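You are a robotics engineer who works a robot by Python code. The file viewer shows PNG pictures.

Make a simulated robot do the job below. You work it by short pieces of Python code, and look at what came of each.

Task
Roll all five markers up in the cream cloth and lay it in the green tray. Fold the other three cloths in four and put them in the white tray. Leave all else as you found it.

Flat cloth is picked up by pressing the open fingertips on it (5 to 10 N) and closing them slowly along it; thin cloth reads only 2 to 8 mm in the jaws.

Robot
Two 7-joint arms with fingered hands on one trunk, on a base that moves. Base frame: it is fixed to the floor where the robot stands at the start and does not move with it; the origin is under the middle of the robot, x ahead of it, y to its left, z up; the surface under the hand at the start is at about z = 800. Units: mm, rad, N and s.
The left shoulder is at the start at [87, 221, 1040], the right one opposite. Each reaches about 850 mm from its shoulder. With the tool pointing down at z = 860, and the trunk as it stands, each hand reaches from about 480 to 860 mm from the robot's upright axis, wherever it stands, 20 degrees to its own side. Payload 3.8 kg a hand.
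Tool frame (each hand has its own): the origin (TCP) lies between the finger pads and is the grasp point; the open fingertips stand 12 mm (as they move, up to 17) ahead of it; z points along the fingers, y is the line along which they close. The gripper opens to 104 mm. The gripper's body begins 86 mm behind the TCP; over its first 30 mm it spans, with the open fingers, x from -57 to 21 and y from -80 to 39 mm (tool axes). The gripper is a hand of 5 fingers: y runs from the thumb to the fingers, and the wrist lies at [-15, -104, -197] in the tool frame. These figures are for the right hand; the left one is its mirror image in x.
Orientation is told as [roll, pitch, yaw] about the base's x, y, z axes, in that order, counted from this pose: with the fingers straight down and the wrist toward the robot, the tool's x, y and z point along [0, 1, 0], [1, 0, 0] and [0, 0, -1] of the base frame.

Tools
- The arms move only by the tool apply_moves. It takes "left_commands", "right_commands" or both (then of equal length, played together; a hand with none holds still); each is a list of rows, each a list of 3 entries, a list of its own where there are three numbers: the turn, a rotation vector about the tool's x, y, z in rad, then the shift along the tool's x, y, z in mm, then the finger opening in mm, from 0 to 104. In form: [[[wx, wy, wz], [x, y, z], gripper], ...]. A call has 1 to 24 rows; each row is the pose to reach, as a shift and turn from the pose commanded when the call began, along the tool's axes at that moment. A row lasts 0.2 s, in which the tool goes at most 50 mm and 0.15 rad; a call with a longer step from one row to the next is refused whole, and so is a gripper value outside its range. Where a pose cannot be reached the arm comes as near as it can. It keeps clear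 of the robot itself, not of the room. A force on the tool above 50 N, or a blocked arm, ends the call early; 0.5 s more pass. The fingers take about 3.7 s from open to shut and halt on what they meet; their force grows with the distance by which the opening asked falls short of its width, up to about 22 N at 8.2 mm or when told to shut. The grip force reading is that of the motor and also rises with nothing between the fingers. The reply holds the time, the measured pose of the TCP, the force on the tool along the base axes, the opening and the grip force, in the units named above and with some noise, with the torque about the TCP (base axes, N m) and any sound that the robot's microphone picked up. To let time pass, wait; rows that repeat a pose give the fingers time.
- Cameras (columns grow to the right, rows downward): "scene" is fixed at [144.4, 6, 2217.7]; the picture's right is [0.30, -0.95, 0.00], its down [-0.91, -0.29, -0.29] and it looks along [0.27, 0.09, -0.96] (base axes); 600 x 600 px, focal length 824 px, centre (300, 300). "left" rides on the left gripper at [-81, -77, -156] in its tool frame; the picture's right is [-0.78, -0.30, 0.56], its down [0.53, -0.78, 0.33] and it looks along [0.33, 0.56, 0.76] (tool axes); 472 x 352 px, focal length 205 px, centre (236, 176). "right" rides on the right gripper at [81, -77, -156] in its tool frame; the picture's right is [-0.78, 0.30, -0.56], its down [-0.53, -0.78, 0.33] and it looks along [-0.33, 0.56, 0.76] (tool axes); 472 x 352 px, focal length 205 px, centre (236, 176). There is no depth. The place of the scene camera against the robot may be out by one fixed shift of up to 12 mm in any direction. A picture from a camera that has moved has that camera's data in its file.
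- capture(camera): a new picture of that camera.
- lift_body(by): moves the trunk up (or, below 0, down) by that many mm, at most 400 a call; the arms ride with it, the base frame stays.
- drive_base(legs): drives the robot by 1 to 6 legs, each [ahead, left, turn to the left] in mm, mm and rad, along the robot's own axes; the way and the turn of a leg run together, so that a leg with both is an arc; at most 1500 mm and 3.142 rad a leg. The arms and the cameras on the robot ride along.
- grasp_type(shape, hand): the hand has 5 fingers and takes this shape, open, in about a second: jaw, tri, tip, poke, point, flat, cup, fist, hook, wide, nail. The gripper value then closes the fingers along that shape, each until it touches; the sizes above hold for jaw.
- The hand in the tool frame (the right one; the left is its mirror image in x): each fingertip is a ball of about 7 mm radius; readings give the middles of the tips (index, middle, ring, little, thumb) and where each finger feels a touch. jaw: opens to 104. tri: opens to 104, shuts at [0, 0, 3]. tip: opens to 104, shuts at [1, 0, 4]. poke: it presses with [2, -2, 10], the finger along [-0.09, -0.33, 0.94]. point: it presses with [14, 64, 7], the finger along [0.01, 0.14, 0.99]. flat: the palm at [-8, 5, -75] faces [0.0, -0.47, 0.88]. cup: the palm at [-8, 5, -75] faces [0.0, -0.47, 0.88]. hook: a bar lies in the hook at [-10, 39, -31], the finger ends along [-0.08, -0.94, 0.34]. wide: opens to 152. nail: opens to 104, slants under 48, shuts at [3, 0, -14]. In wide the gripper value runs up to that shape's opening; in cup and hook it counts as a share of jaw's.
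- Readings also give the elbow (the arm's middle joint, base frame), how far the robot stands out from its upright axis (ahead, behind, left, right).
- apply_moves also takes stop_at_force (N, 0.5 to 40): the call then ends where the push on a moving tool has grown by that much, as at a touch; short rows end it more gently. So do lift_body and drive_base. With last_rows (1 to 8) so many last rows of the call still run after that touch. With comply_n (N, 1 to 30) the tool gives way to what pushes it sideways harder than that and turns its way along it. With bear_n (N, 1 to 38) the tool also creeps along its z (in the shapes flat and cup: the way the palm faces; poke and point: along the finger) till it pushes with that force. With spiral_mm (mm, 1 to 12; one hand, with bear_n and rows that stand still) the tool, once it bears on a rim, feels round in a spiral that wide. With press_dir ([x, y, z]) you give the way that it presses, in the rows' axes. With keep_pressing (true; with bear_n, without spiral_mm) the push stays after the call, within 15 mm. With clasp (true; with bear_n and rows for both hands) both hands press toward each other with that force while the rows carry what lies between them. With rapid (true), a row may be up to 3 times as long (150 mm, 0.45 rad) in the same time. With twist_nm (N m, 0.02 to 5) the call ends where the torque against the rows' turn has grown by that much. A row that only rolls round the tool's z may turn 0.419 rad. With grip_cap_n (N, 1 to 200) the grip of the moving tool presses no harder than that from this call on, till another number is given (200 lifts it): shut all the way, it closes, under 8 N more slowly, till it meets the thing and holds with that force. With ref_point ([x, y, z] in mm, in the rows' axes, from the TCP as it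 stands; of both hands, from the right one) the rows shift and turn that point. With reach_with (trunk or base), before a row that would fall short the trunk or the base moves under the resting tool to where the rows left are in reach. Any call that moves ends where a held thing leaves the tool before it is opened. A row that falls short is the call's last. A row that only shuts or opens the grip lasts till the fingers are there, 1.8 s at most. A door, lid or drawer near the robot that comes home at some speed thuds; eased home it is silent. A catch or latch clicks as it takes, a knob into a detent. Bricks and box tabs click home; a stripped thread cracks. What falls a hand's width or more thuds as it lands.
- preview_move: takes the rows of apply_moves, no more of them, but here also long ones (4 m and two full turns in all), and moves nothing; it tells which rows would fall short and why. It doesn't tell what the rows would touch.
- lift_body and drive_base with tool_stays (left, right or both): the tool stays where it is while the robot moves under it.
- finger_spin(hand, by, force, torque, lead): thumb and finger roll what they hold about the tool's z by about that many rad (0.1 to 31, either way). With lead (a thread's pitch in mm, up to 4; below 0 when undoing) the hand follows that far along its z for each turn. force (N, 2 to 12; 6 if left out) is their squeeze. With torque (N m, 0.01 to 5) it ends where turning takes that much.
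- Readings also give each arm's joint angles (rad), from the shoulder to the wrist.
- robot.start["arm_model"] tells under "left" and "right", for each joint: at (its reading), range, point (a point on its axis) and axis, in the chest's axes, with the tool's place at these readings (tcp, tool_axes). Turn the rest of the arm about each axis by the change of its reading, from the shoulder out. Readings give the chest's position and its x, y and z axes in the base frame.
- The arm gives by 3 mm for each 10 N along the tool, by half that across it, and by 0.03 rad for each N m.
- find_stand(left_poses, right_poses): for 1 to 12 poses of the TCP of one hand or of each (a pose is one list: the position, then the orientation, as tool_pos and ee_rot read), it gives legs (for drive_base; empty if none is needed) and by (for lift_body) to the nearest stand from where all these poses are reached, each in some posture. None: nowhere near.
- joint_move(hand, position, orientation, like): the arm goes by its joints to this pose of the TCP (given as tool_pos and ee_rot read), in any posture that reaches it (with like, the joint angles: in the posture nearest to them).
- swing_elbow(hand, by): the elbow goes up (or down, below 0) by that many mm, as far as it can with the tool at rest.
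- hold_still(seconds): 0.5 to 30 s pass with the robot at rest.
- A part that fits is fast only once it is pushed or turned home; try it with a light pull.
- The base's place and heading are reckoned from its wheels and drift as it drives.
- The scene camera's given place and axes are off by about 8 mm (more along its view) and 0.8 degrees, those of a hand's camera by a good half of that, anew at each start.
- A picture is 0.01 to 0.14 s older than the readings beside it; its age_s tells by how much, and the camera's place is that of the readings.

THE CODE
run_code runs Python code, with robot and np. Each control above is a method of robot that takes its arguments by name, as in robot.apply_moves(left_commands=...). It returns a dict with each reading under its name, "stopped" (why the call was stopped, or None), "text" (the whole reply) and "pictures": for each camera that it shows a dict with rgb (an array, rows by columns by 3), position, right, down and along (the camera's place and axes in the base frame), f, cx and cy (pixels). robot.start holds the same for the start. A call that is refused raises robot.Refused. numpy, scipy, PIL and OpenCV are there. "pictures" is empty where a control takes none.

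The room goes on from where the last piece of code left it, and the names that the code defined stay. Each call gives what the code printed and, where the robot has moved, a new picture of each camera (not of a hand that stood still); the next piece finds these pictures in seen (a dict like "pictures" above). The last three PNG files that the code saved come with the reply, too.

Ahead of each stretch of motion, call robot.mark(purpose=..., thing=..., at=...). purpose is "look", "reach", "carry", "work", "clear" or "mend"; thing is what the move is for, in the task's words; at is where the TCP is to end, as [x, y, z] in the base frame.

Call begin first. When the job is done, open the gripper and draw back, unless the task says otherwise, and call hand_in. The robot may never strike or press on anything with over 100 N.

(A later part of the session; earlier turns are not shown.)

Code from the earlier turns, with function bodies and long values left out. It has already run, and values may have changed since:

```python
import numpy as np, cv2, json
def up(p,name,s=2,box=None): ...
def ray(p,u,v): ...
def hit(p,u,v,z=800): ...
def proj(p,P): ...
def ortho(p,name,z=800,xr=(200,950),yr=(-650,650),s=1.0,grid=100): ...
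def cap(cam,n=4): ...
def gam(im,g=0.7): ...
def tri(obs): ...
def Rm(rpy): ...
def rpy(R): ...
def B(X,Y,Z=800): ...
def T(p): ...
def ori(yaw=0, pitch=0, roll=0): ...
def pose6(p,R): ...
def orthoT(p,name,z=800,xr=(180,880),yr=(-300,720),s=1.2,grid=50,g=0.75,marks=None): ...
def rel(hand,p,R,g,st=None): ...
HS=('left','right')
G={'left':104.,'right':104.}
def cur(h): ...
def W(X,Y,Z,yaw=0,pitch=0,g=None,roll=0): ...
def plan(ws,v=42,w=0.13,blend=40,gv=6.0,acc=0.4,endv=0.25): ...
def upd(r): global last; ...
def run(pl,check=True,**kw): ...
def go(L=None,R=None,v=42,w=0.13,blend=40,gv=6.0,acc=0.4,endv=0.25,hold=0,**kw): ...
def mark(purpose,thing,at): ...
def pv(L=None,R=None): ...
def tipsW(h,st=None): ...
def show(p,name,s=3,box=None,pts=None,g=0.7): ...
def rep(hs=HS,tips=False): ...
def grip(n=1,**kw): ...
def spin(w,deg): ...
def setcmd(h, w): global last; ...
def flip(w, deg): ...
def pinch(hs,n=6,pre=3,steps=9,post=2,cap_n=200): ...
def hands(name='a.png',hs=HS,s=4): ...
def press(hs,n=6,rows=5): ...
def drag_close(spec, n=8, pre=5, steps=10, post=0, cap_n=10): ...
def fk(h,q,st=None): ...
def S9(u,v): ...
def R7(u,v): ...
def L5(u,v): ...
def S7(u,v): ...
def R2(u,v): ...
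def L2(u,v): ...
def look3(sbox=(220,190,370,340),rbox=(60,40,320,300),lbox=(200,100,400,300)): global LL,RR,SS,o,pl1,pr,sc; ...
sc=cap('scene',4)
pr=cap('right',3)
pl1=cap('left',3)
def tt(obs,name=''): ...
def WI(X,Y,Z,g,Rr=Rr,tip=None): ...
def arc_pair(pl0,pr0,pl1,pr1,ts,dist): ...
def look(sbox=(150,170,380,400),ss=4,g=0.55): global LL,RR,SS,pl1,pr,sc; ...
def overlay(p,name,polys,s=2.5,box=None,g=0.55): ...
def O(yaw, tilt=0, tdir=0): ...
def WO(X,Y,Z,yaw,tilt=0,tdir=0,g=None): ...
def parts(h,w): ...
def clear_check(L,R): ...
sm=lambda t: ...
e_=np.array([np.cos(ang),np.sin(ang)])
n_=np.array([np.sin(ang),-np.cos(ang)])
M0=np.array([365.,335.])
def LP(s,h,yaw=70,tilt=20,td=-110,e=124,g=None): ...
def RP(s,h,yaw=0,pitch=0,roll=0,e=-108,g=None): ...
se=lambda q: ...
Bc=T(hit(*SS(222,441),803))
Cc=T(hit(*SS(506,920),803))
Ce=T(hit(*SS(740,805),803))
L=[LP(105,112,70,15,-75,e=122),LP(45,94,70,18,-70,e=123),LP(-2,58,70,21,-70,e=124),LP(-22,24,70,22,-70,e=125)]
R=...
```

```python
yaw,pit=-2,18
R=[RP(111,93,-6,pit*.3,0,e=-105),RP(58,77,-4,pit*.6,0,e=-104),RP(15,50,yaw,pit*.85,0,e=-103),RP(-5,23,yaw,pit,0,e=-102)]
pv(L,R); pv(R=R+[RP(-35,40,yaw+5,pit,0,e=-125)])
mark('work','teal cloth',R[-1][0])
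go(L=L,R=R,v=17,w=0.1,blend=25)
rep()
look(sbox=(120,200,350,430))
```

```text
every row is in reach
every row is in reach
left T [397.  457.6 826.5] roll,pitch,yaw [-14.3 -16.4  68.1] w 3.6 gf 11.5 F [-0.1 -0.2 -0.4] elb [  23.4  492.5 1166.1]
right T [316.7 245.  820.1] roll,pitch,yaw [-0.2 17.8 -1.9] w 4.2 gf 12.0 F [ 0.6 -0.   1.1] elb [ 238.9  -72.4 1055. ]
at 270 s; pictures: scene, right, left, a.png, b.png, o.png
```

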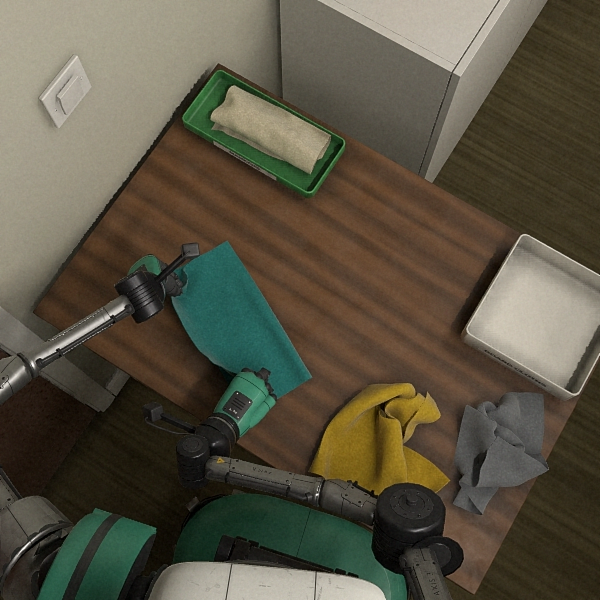

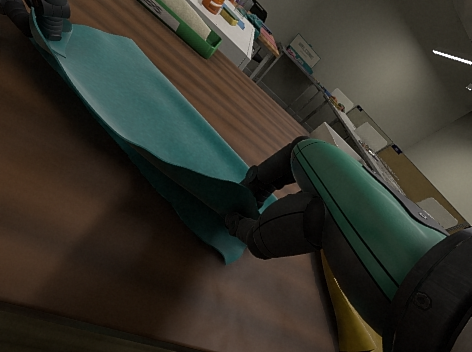

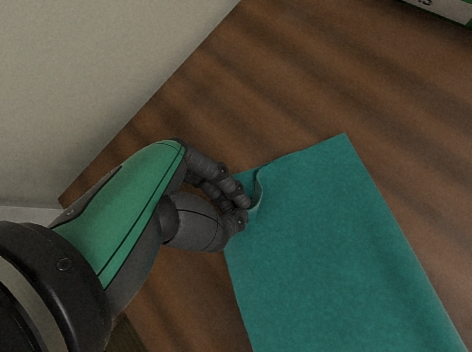

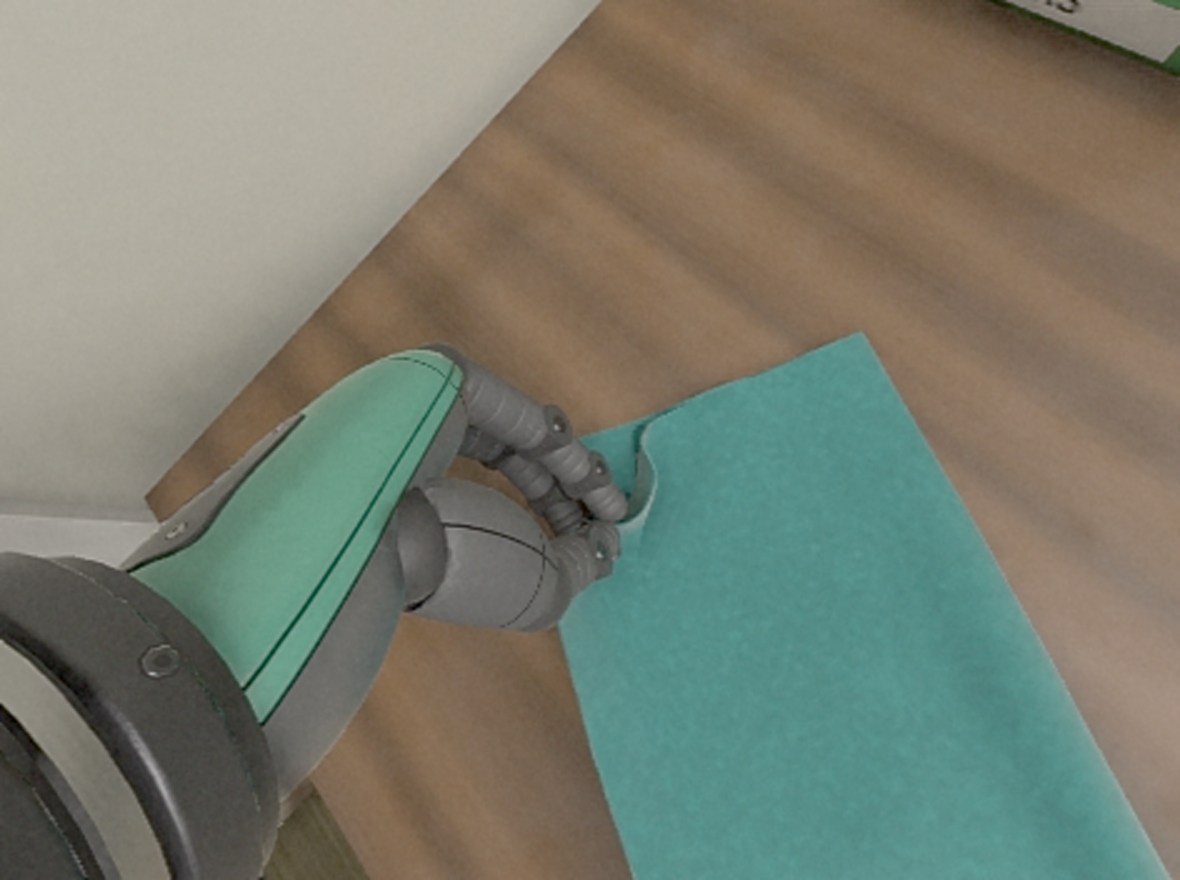

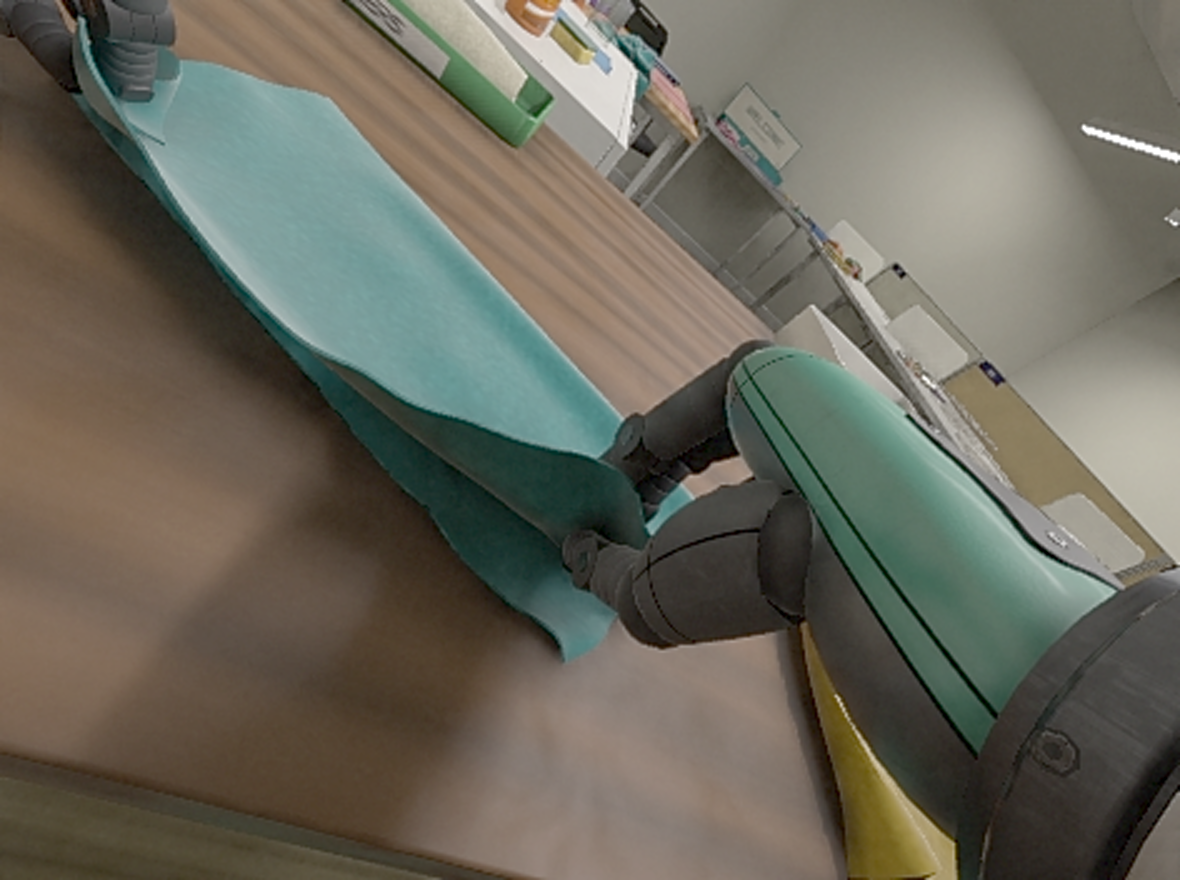

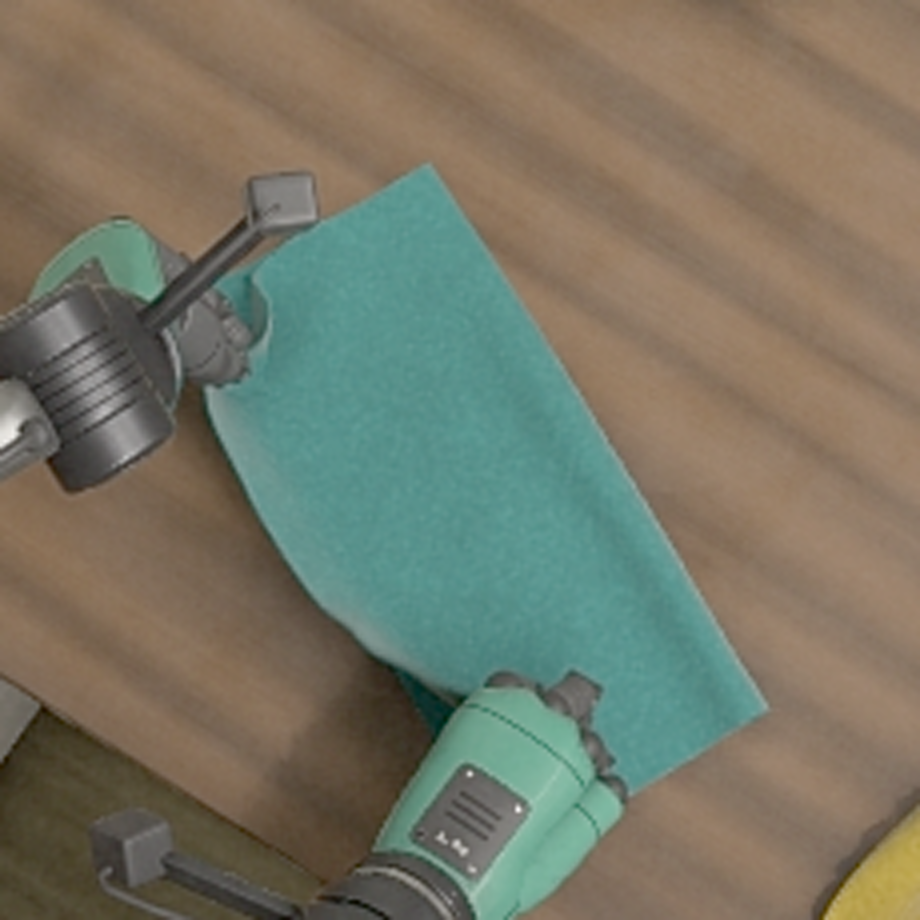

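```python
show(pr,'b.png',10,(0,0,110,90),tipsW('left')[[0,1,4]],g=0.5); show(pl1,'a.png',9,(200,150,300,270),tipsW('left')[[0,1,4]],g=0.5); show(sc,'o.png',14,(150,245,215,320),tipsW('left')[[0,1,4]],g=0.5)
for u,v in ((430,163),(768,710)): q=T(hit(*SS(u,v),806)); print('fold end',q,se(q))
q=T(hit(*RR(565,661),799)); print('C',q,se(q))
print([ (T(t),se(T(t))) for t in tipsW('left')[[0,1,4]]])
```

```text
fold end [522.4 438.3 806. ] (99.0, 160.1)
fold end [388.6 173.8 806. ] (89.5, -136.2)
C [279.7 235.2 799. ] (-35.1, -126.5)
[(array([408.5, 461. , 822.6]), (-13.8, 132.6)), (array([391.5, 464.9, 819.2]), (-30.9, 128.9)), (array([397.1, 453.8, 826.5]), (-21.1, 121.2))]
at 270 s; pictures: b.png, a.png, o.png
```

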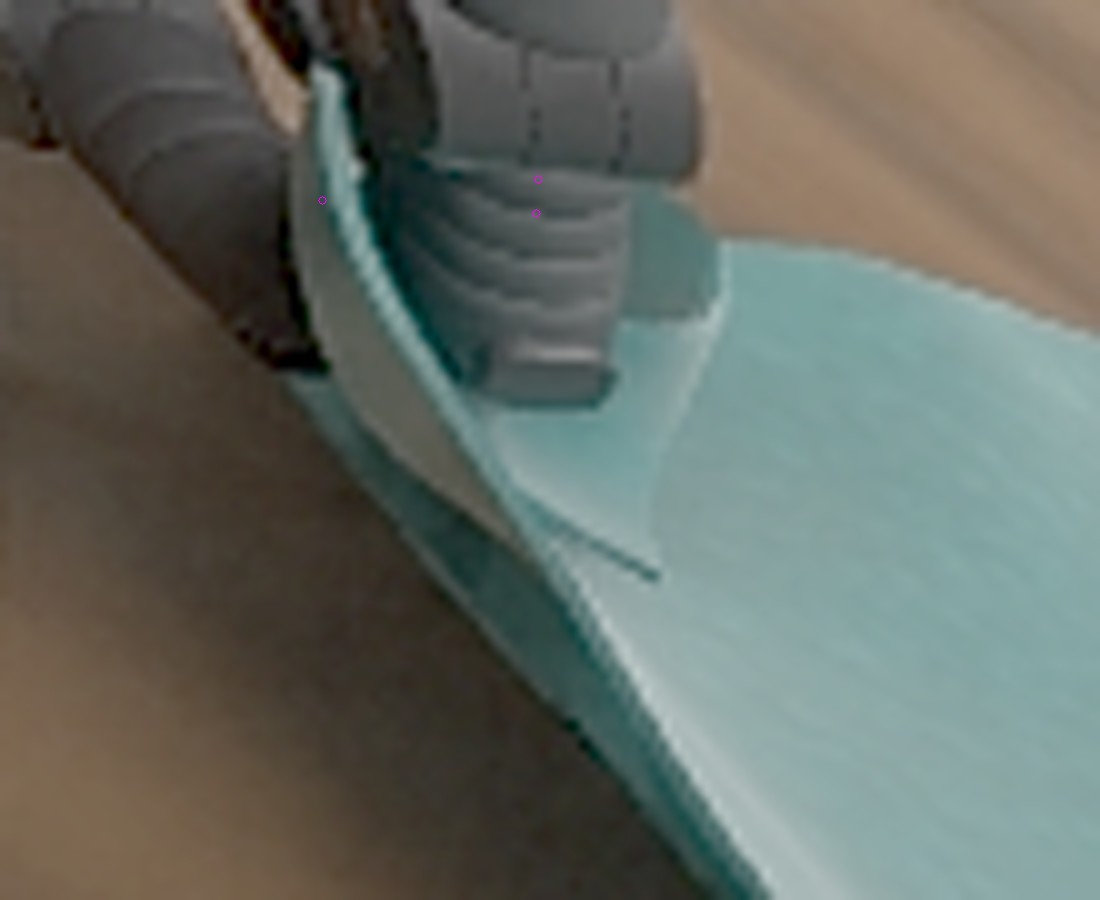

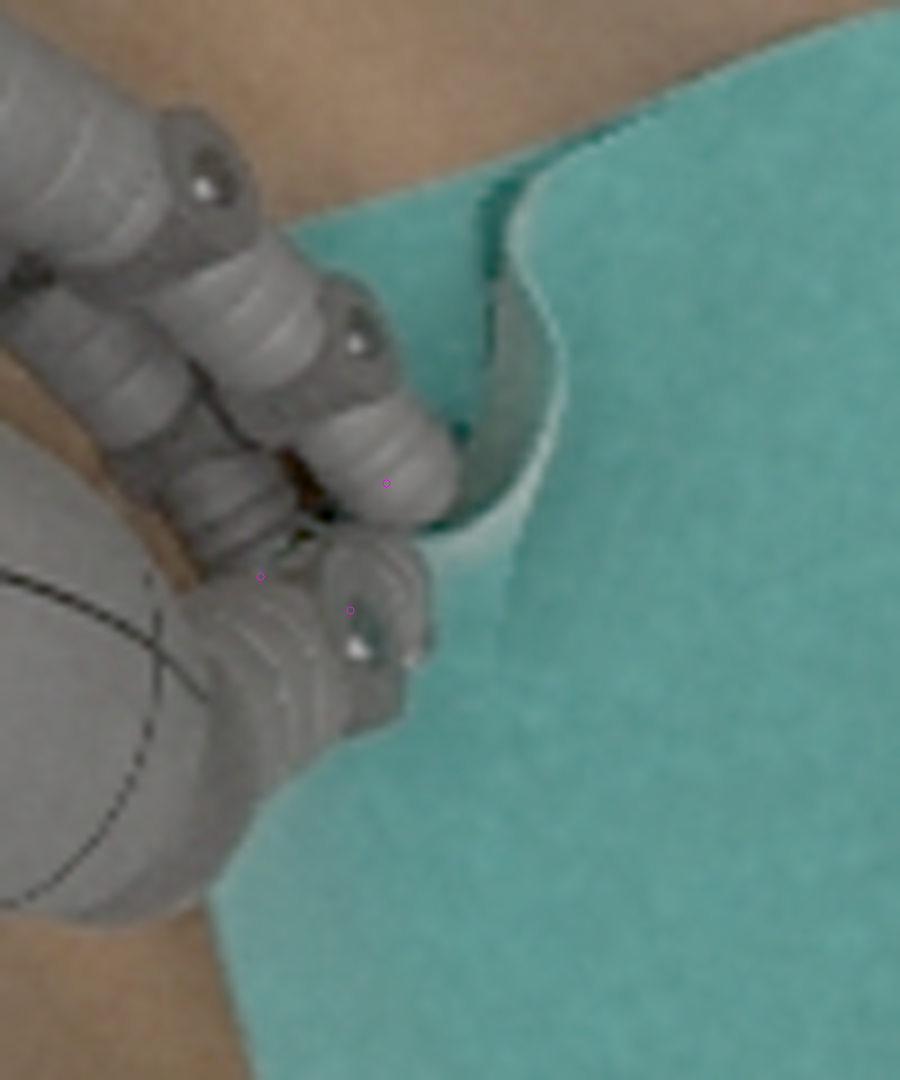

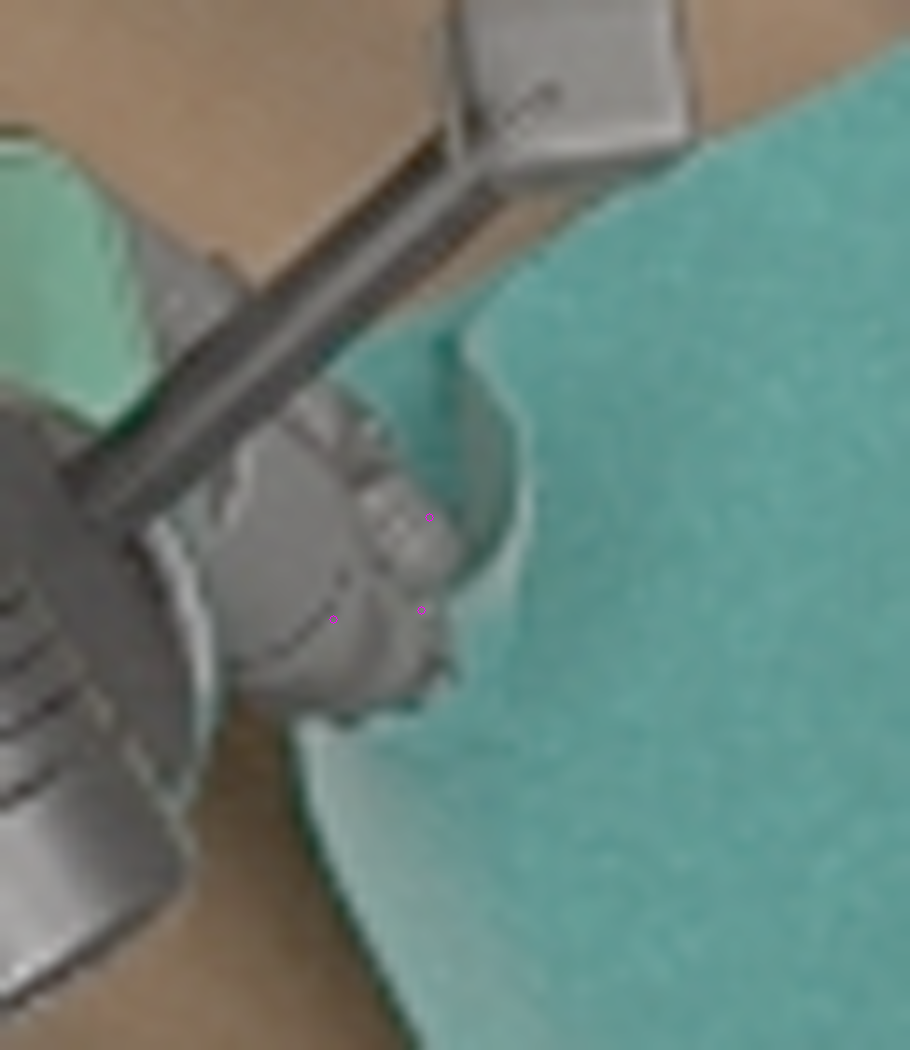

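```python
L=[LP(-22,22,70,16,-70,e=127,g=18),LP(-40,19,70,10,-70,e=152,g=20),LP(-62,20,68,8,-70,e=180,g=22),LP(-70,85,50,5,-70,e=190,g=40)]
R=[RP(-5,22,-2,18,0,e=-102,g=20),RP(-22,21,2,17,0,e=-114,g=24),RP(-42,26,6,16,0,e=-130,g=26),RP(-35,95,20,8,0,e=-135,g=46)]
pv(L,R)
mark('clear','teal cloth',R[-1][0])
go(L=L,R=R,v=18,w=0.12,blend=12,gv=5.5)
rep()
look(sbox=(120,200,350,430))
```

```text
every row is in reach
left T [383.  537.2 886.1] roll,pitch,yaw [-4.5 -3.1 49.5] w 40.5 gf 0.0 F [-0.1 -0.1  0. ] elb [  -9.   506.7 1202.1]
right T [276.6 227.5 892.2] roll,pitch,yaw [ 0.2  8.3 20.2] w 45.6 gf 0.1 F [ 0.1 -0.4  0.7] elb [ 243.8 -147.4 1025. ]
at 273 s; pictures: scene, right, left, a.png, b.png, o.png
```

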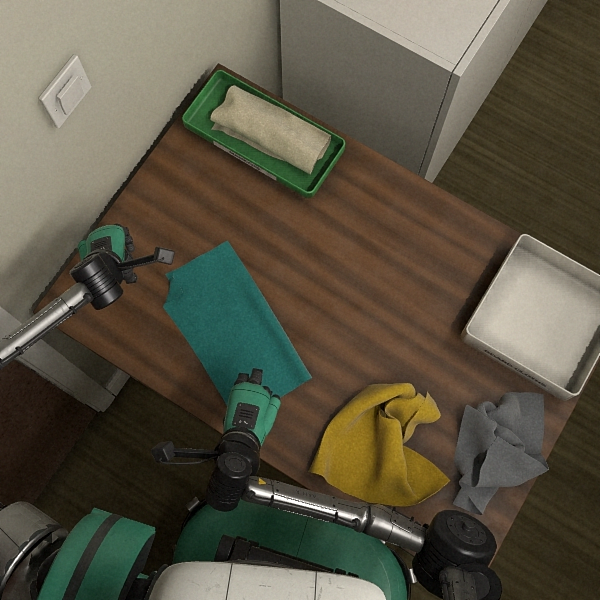

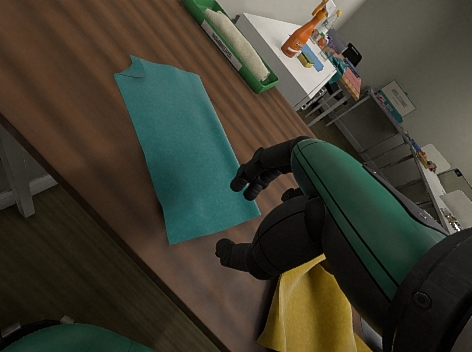

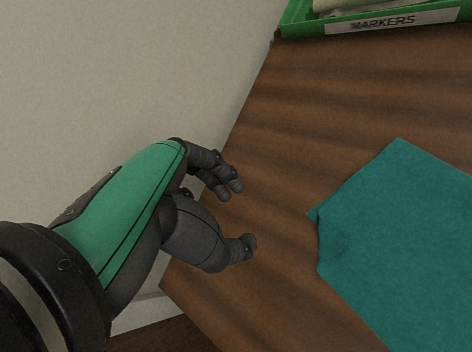

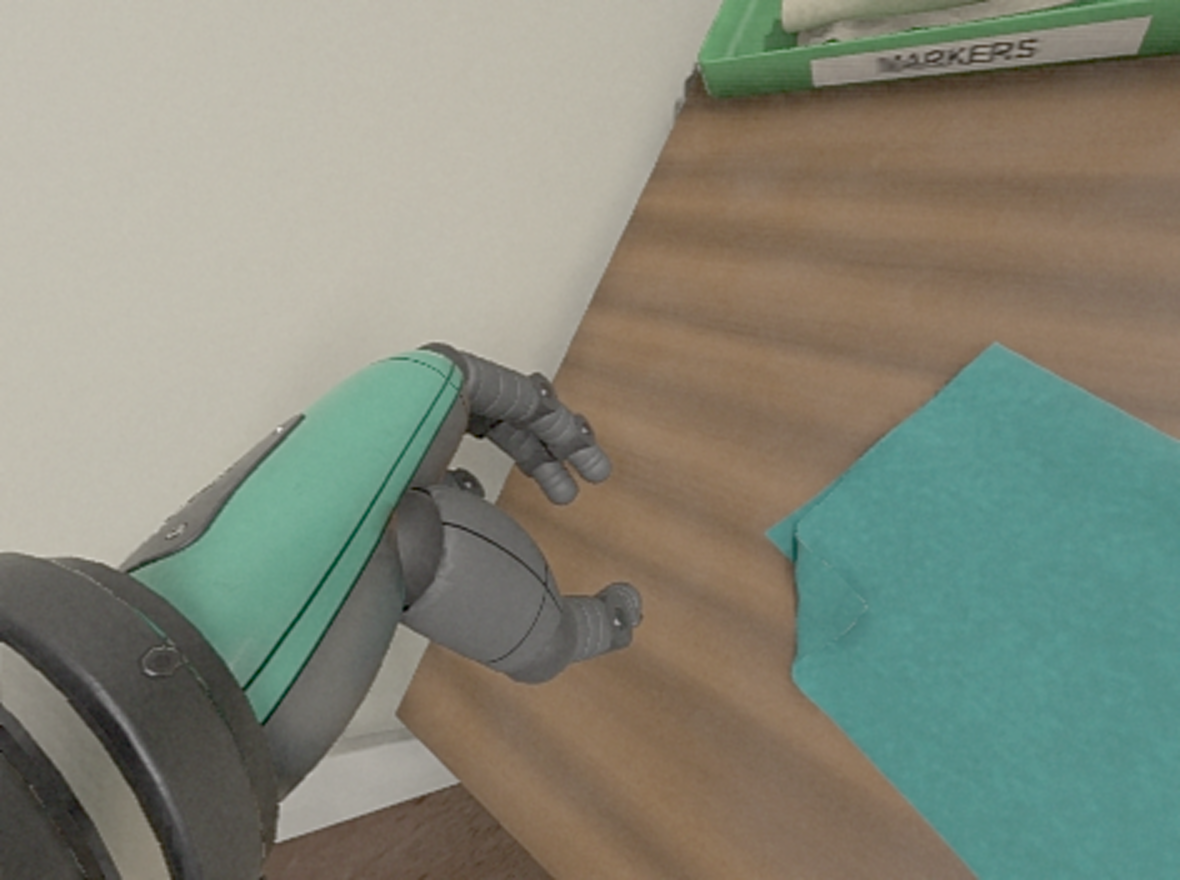

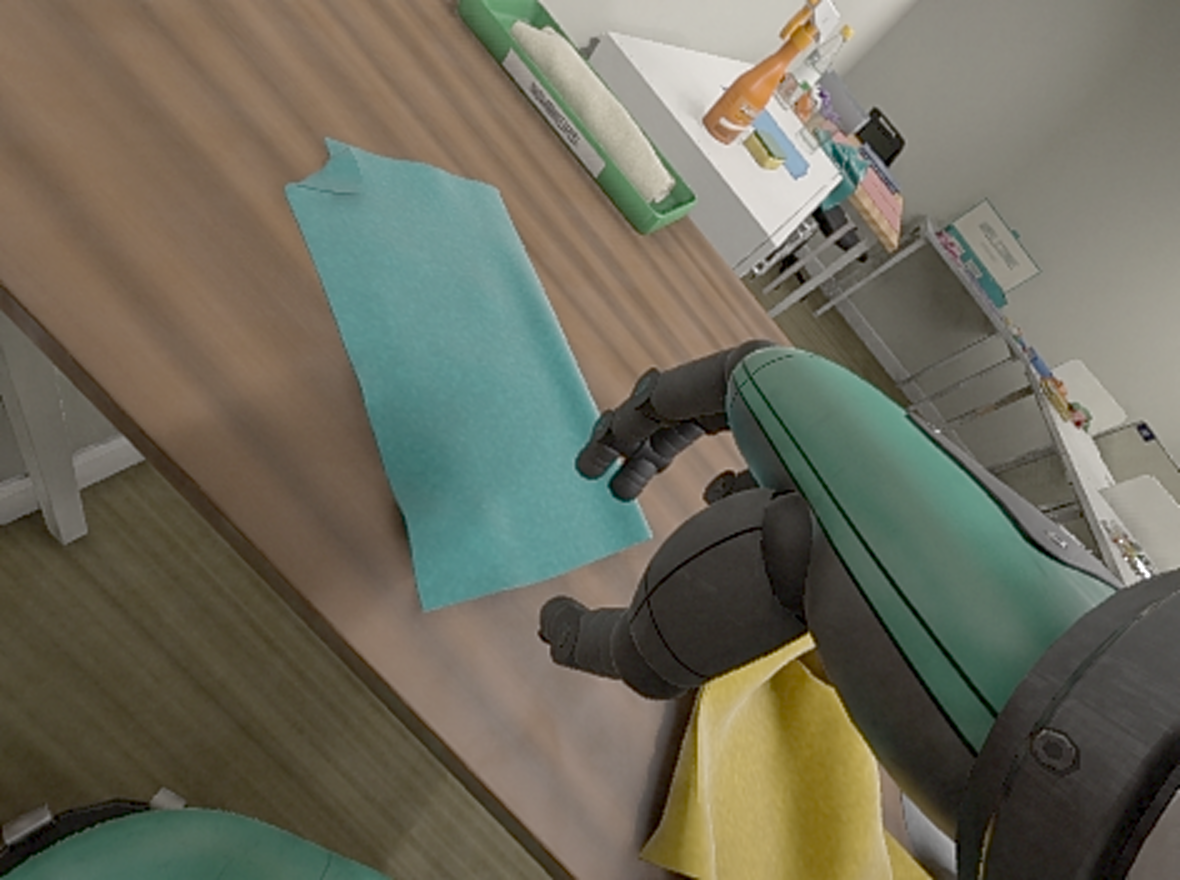

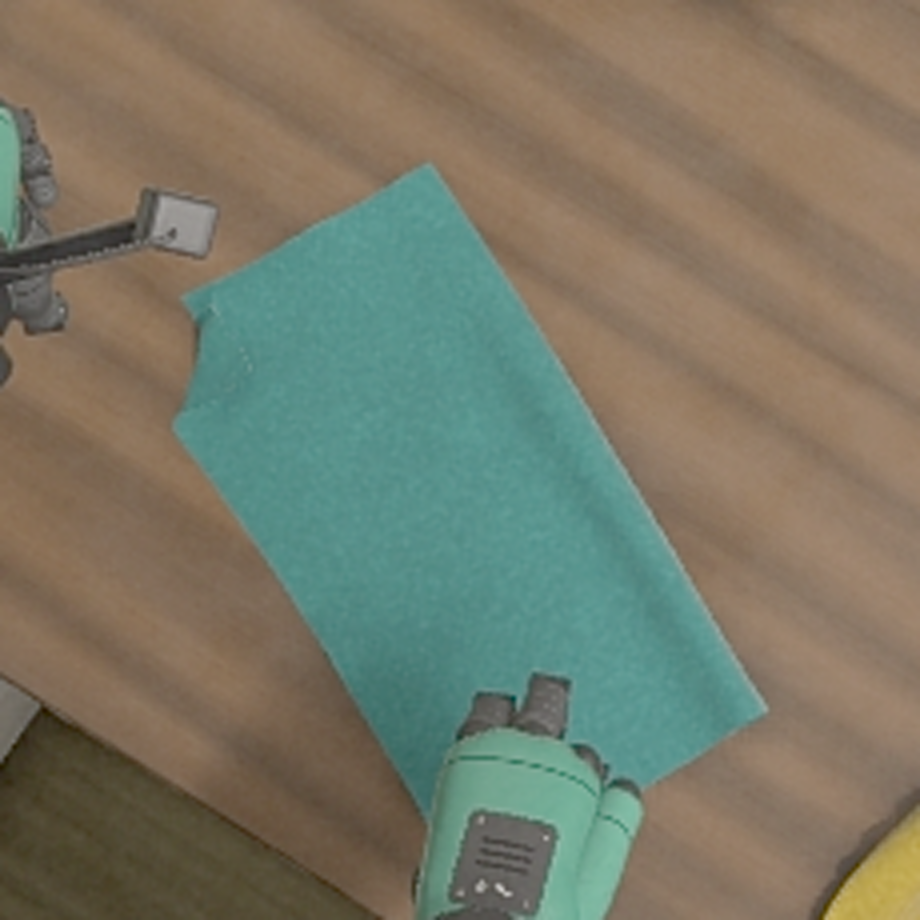

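```python
for nm,(u,v) in dict(foldL=(430,163),foldR=(768,710),B=(181,297),cr1=(207,320),cr2=(174,427),tip=(250,377),near=(290,590),near2=(428,818)).items():
    q=T(hit(*SS(u,v),806)); print('scene',nm,q,se(q))
for nm,(u,v) in dict(foldL=(996,343),B=(766,533),cr1=(798,528),cr2=(792,677),tip=(868,607),near=(975,878)).items():
    q=T(hit(*LL(u,v),807)); print('left',nm,q,se(q))
for nm,(u,v) in dict(foldL=(497,189),foldR=(652,537),D=(424,611),near=(375,430),cr2=(286,187),tip=(358,192)).items():
    q=T(hit(*RR(u,v),802)); print('right',nm,q,se(q))
tt([SS(768,710),RR(652,537)],'foldR'); tt([SS(430,163),RR(497,189),LL(996,343)],'foldL'); tt([SS(250,377),RR(358,192),LL(868,607)],'tip')
```

```text
scene foldL [522.4 438.3 806. ] (99.0, 160.1)
scene foldR [388.6 173.8 806. ] (89.5, -136.2)
scene B [409. 498. 806.] (-29.0, 166.3)
scene cr1 [406.3 481.8 806. ] (-24.7, 150.5)
scene cr2 [357.1 465.8 806. ] (-62.4, 115.2)
scene tip [394.3 450.3 806. ] (-22.1, 116.9)
scene near [322.8 380.1 806. ] (-57.3, 23.0)
scene near2 [270.8 273.1 806. ] (-59.2, -95.9)
left foldL [526.7 441.4 807. ] (101.6, 164.7)
left B [415.7 499.5 807. ] (-23.6, 170.6)
left cr1 [423.1 487.5 807. ] (-11.8, 162.8)
left cr2 [363.8 468.6 807. ] (-57.5, 120.6)
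left tip [402.8 452.  807. ] (-15.2, 122.0)
left near [334.8 397.8 807. ] (-53.9, 44.1)
right foldL [523.4 437.  802. ] (100.5, 159.4)
right foldR [392.2 166.2 802. ] (96.0, -141.5)
right D [251.4 241.8 802. ] (-63.6, -132.5)
right near [294.8 322.5 802. ] (-58.3, -41.0)
right cr2 [357.5 465.9 802. ] (-62.2, 115.5)
right tip [399.  455.2 802. ] (-20.0, 123.3)
foldR [386.6 171.3 809.3] [array([0.6, 1.3]), array([-0.3, -1.5])]
foldL [527.  440.1 800.3] [array([ 0.8, -1.3]), array([-0.3, -0.8]), array([0.5, 3. ])]
tip [398.9 452.9 801.9] [array([ 0.5, -2.1]), array([1. , 1.2]), array([-2.1,  3.5])]
at 273 s; pictures: none, as the robot has not moved
```

```python
def SE(s,e): return M0+s*n_+e*e_
def WS(s,e,z,yaw,pitch=0,g=None,roll=0): p=SE(s,e); return W(p[0],p[1],z,yaw,pitch,g,roll)
def WT(h,X,Y,Z,yaw,pitch,g,roll=0):
    # pose whose finger pair (middle of index and middle tips) is at X,Y,Z
    Rr=ori(yaw,pitch,roll); return (B(X,Y,Z)-Rr@np.array([0,g/2+7,4.0]),Rr,g)
p=SE(-9,112)
Lend=WT('left',p[0]+2,p[1]+2,822,-72,-8,26)
L=[WS(-55,175,890,-10,0,32),WS(-30,140,860,-65,-6,26),Lend]
R=[WS(-10,-70,885,42,5,60),WS(20,2,850,62,4,66),WS(23,7,819,64,4,66)]
clear_check(L,R); pv(L,R); print(T(Lend[0]),se(T(Lend[0])))
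```

```text
span 249 cam-cam 199 Lcam-Rhand 228 Rcam-Lhand 287 wrists 369
span 147 cam-cam 209 Lcam-Rhand 242 Rcam-Lhand 254 wrists 341
span 130 cam-cam 203 Lcam-Rhand 234 Rcam-Lhand 242 wrists 322
every row is in reach
[400.2 460.6 828.7] (-21.2, 128.7)
at 273 s; pictures: scene
```

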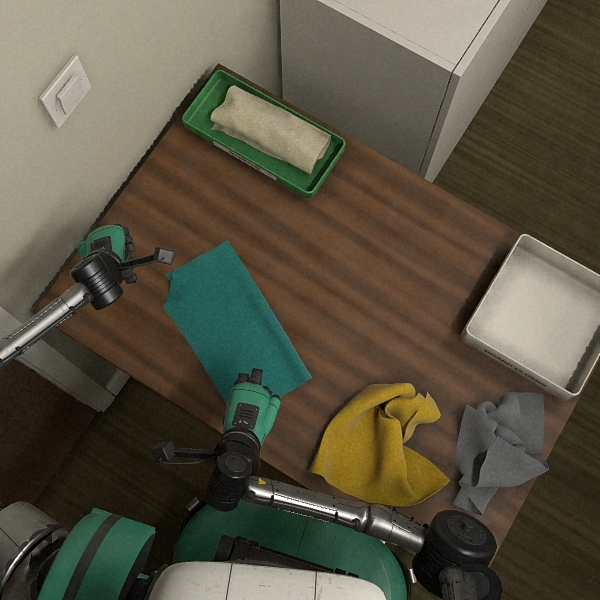

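```python
Lend=WT('left',p[0]+2,p[1]+2,820,-58,0,40)
q=T(Lend[0]); print(q,se(q))
L=[WS(-58,172,885,-5,0,40),WS(-36,140,855,-52,0,40),Lend]
R=[WS(-10,-70,885,42,5,56),WS(20,2,850,62,4,62),WS(23,7,819,64,4,62)]
mark('reach','teal cloth',R[-1][0])
go(L=L,R=R,v=35,w=0.14,blend=25)
rep()
look(sbox=(120,200,350,430))
```

```text
[391.9 465.2 824. ] (-30.7, 129.4)
left T [391.6 464.4 823.8] roll,pitch,yaw [  0.1   0.2 -58. ] w 40.5 gf 0.0 F [-0.1  0.1  0.2] elb [  58.5  476.8 1152.8]
right T [389.2 330.7 817.9] roll,pitch,yaw [ 0.1  3.9 63.9] w 60.0 gf 0.1 F [-0.1 -0.5  0.9] elb [ 288.9  -94.6 1090.8]
at 276 s; pictures: scene, right, left, a.png, b.png, o.png
```

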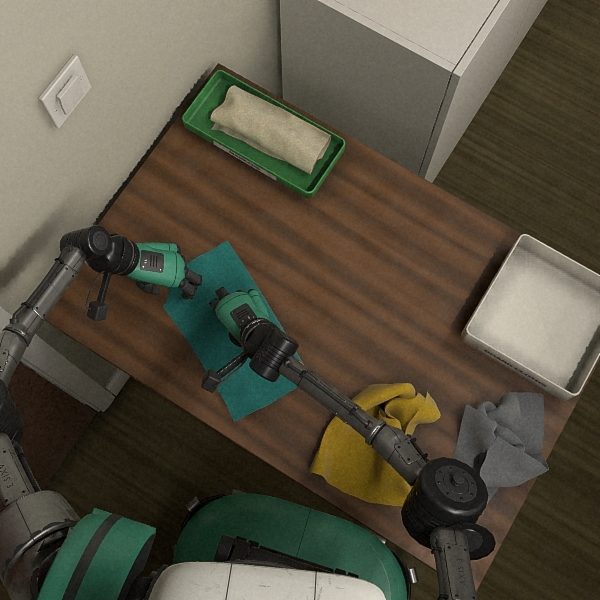

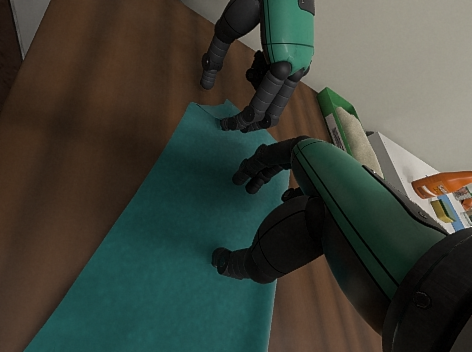

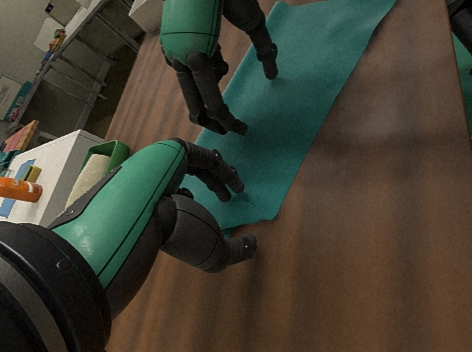

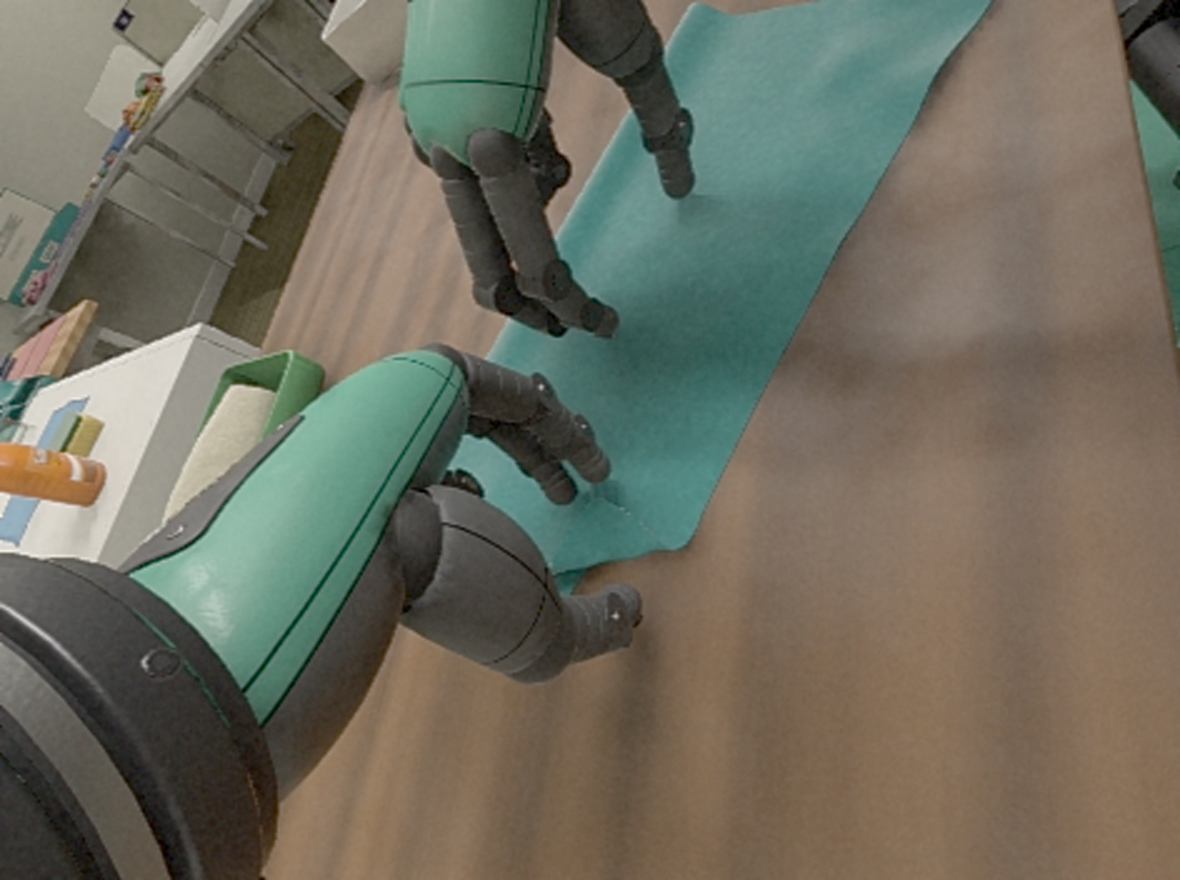

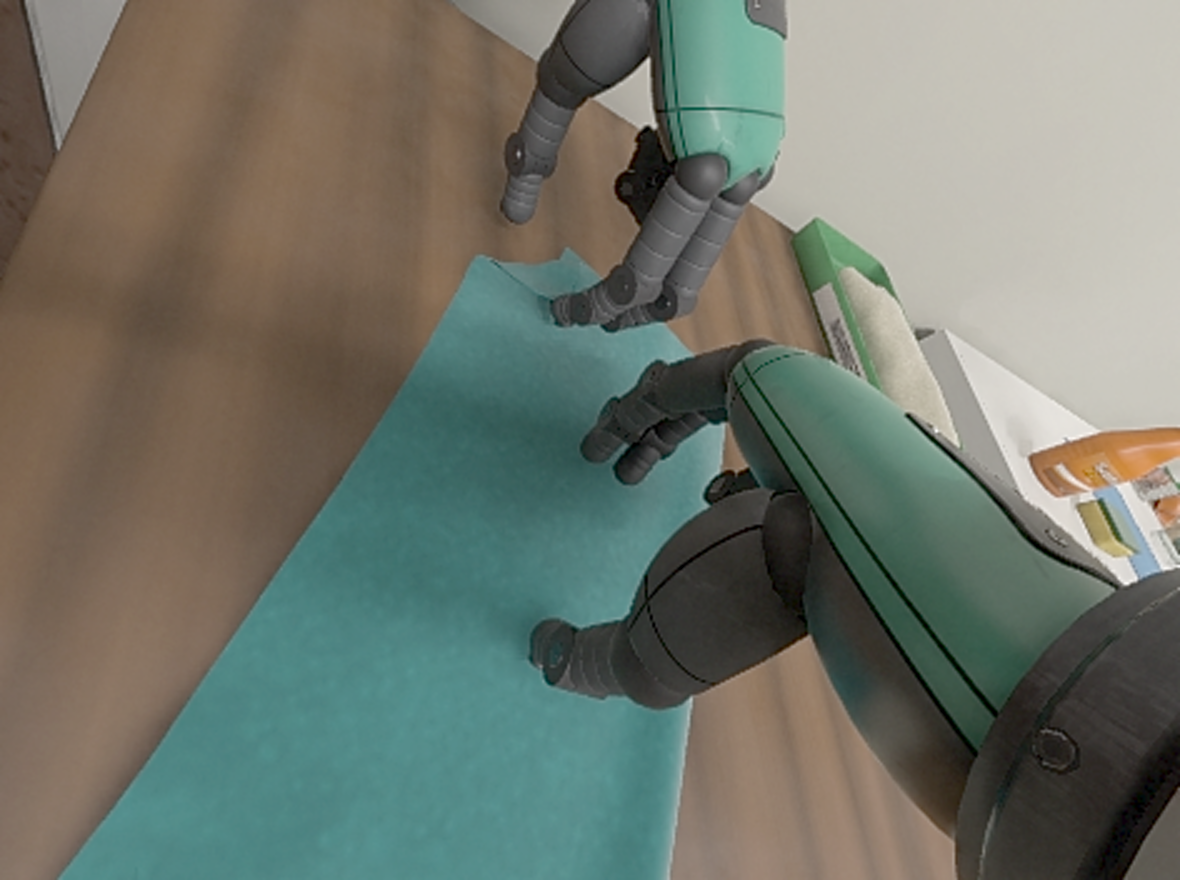

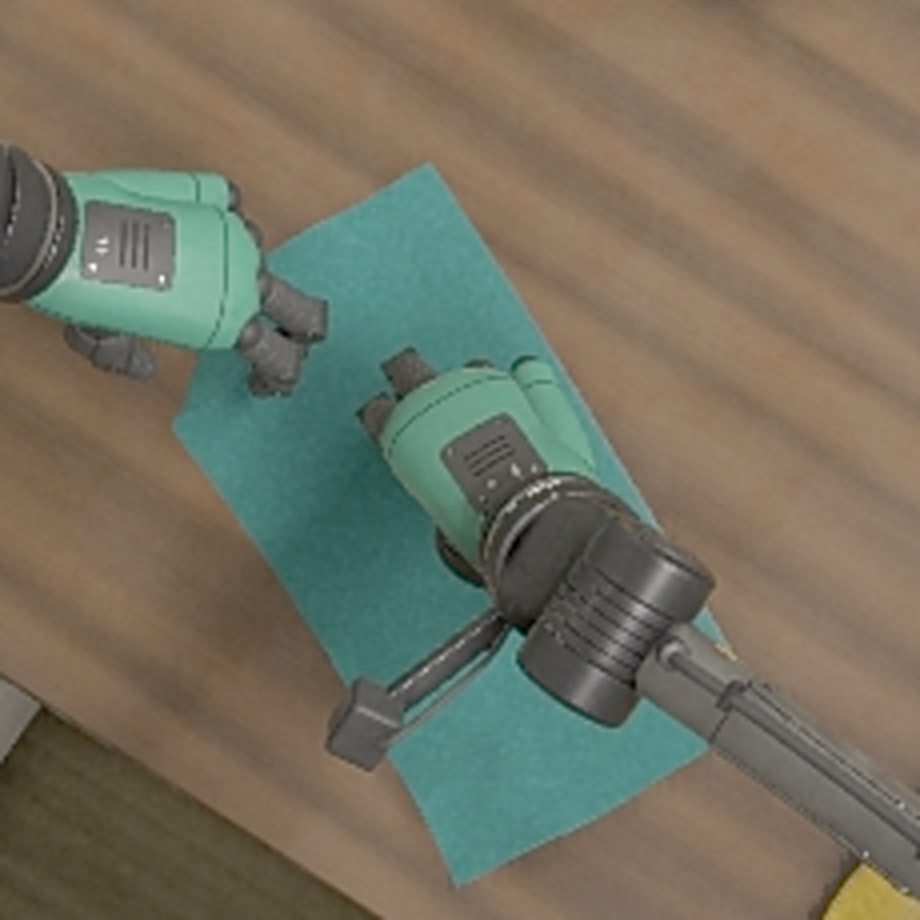

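```python
mark('work','teal cloth',cur('right')[0]-[0,0,8])
grip(6,right=G['right'],bear_n=6,keep_pressing=True)
rep(('right',),True)
p0,R0_=cur('left')
rows=[rel('left',p0-[0,0,d],R0_,G['left']) for d in (2,4,6,8,10,12,14)]
upd(robot.apply_moves(left_commands=rows,stop_at_force=1.0))
rep(HS,True)
```

```text
right T [388.7 331.3 813.6] roll,pitch,yaw [ 0.1  3.7 64. ] w 62.4 gf 0.1 F [ 0.7 -0.6  6.5] elb [ 286.1  -91.3 1090. ]
  tips [[9.2, 37.5, 4.6], [-8.6, 38.5, 4.3], [-24.2, -6.0, -56.1], [-36.8, -9.0, -61.8], [0.5, -38.6, 3.9]] []
left T [392.1 465.1 816.7] roll,pitch,yaw [  0.1   0.2 -57.9] w 40.5 gf 0.1 F [-0.2  0.1  1.3] elb [  61.3  474.4 1149.2]
  tips [[-9.2, 27.0, 3.1], [8.9, 27.2, 4.5], [24.8, -6.8, -55.2], [37.1, -8.1, -62.2], [0.0, -26.6, 2.8]] []
right T [389.  330.9 813.5] roll,pitch,yaw [ 0.1  3.7 64.1] w 61.5 gf 0.2 F [ 1.  -0.5  5.9] elb [ 286.1  -91.3 1090. ]
  tips [[9.2, 37.5, 4.6], [-8.6, 38.5, 4.3], [-24.2, -6.0, -56.1], [-36.8, -9.0, -61.8], [0.5, -38.6, 3.9]] []
STOPPED stopped in row 6 (left hand): the force on the tool changed by as much as was asked; the commanded pose now lies on the row's line, as far along as the tool got
at 280 s; pictures: scene, right, left
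```

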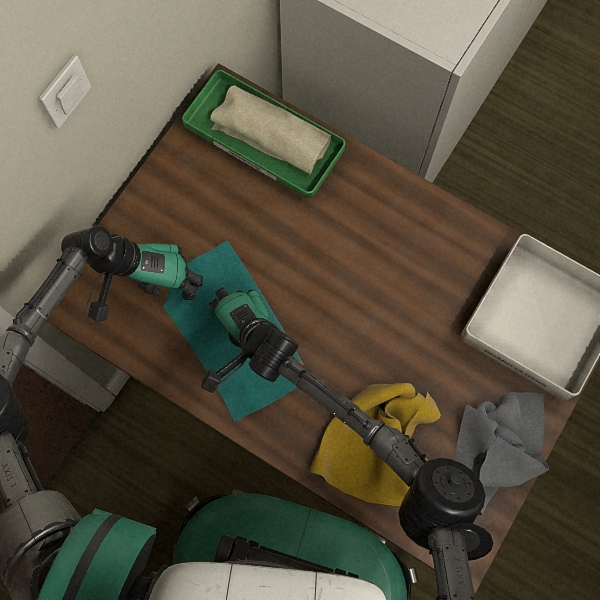

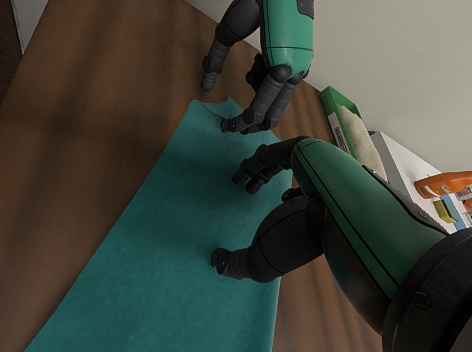

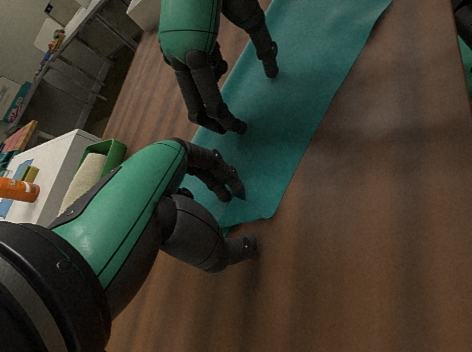

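```python
def LT(s,e,z,yaw): q=SE(s,e); return WT('left',q[0]+2,q[1]+2,z,yaw,0,40)
L=[LT(-26,129,813.0,-52),LT(-45,148,812.3,-44),LT(-62,165,813,-36),LT(-72,172,835,-30),W(330,500,900,-15,0,46)]
print([parts('left',w)['wrist'] for w in L]); pv(L=L)
mark('work','teal cloth',L[2][0])
go(L=L,v=16,w=0.12,blend=10)
rep()
look(sbox=(120,200,350,430))
```

```text
[array([ 329.1,  577.4, 1014. ]), array([ 305. ,  591.9, 1013.3]), array([ 283.4,  601.9, 1014. ]), array([ 268.5,  601.8, 1036. ]), array([ 233.4,  541.4, 1097. ])]
every row is in reach
left T [329.6 500.1 900.6] roll,pitch,yaw [  0.6  -0.  -14.8] w 45.0 gf 0.0 F [0.1 0.  0. ] elb [ -66.   510.7 1234.1]
right T [388.1 332.2 813.2] roll,pitch,yaw [ 0.2  3.7 64. ] w 60.9 gf 0.0 F [0.  0.6 6.2] elb [ 286.1  -91.3 1090. ]
at 283 s; pictures: scene, left, a.png, b.png, o.png
```

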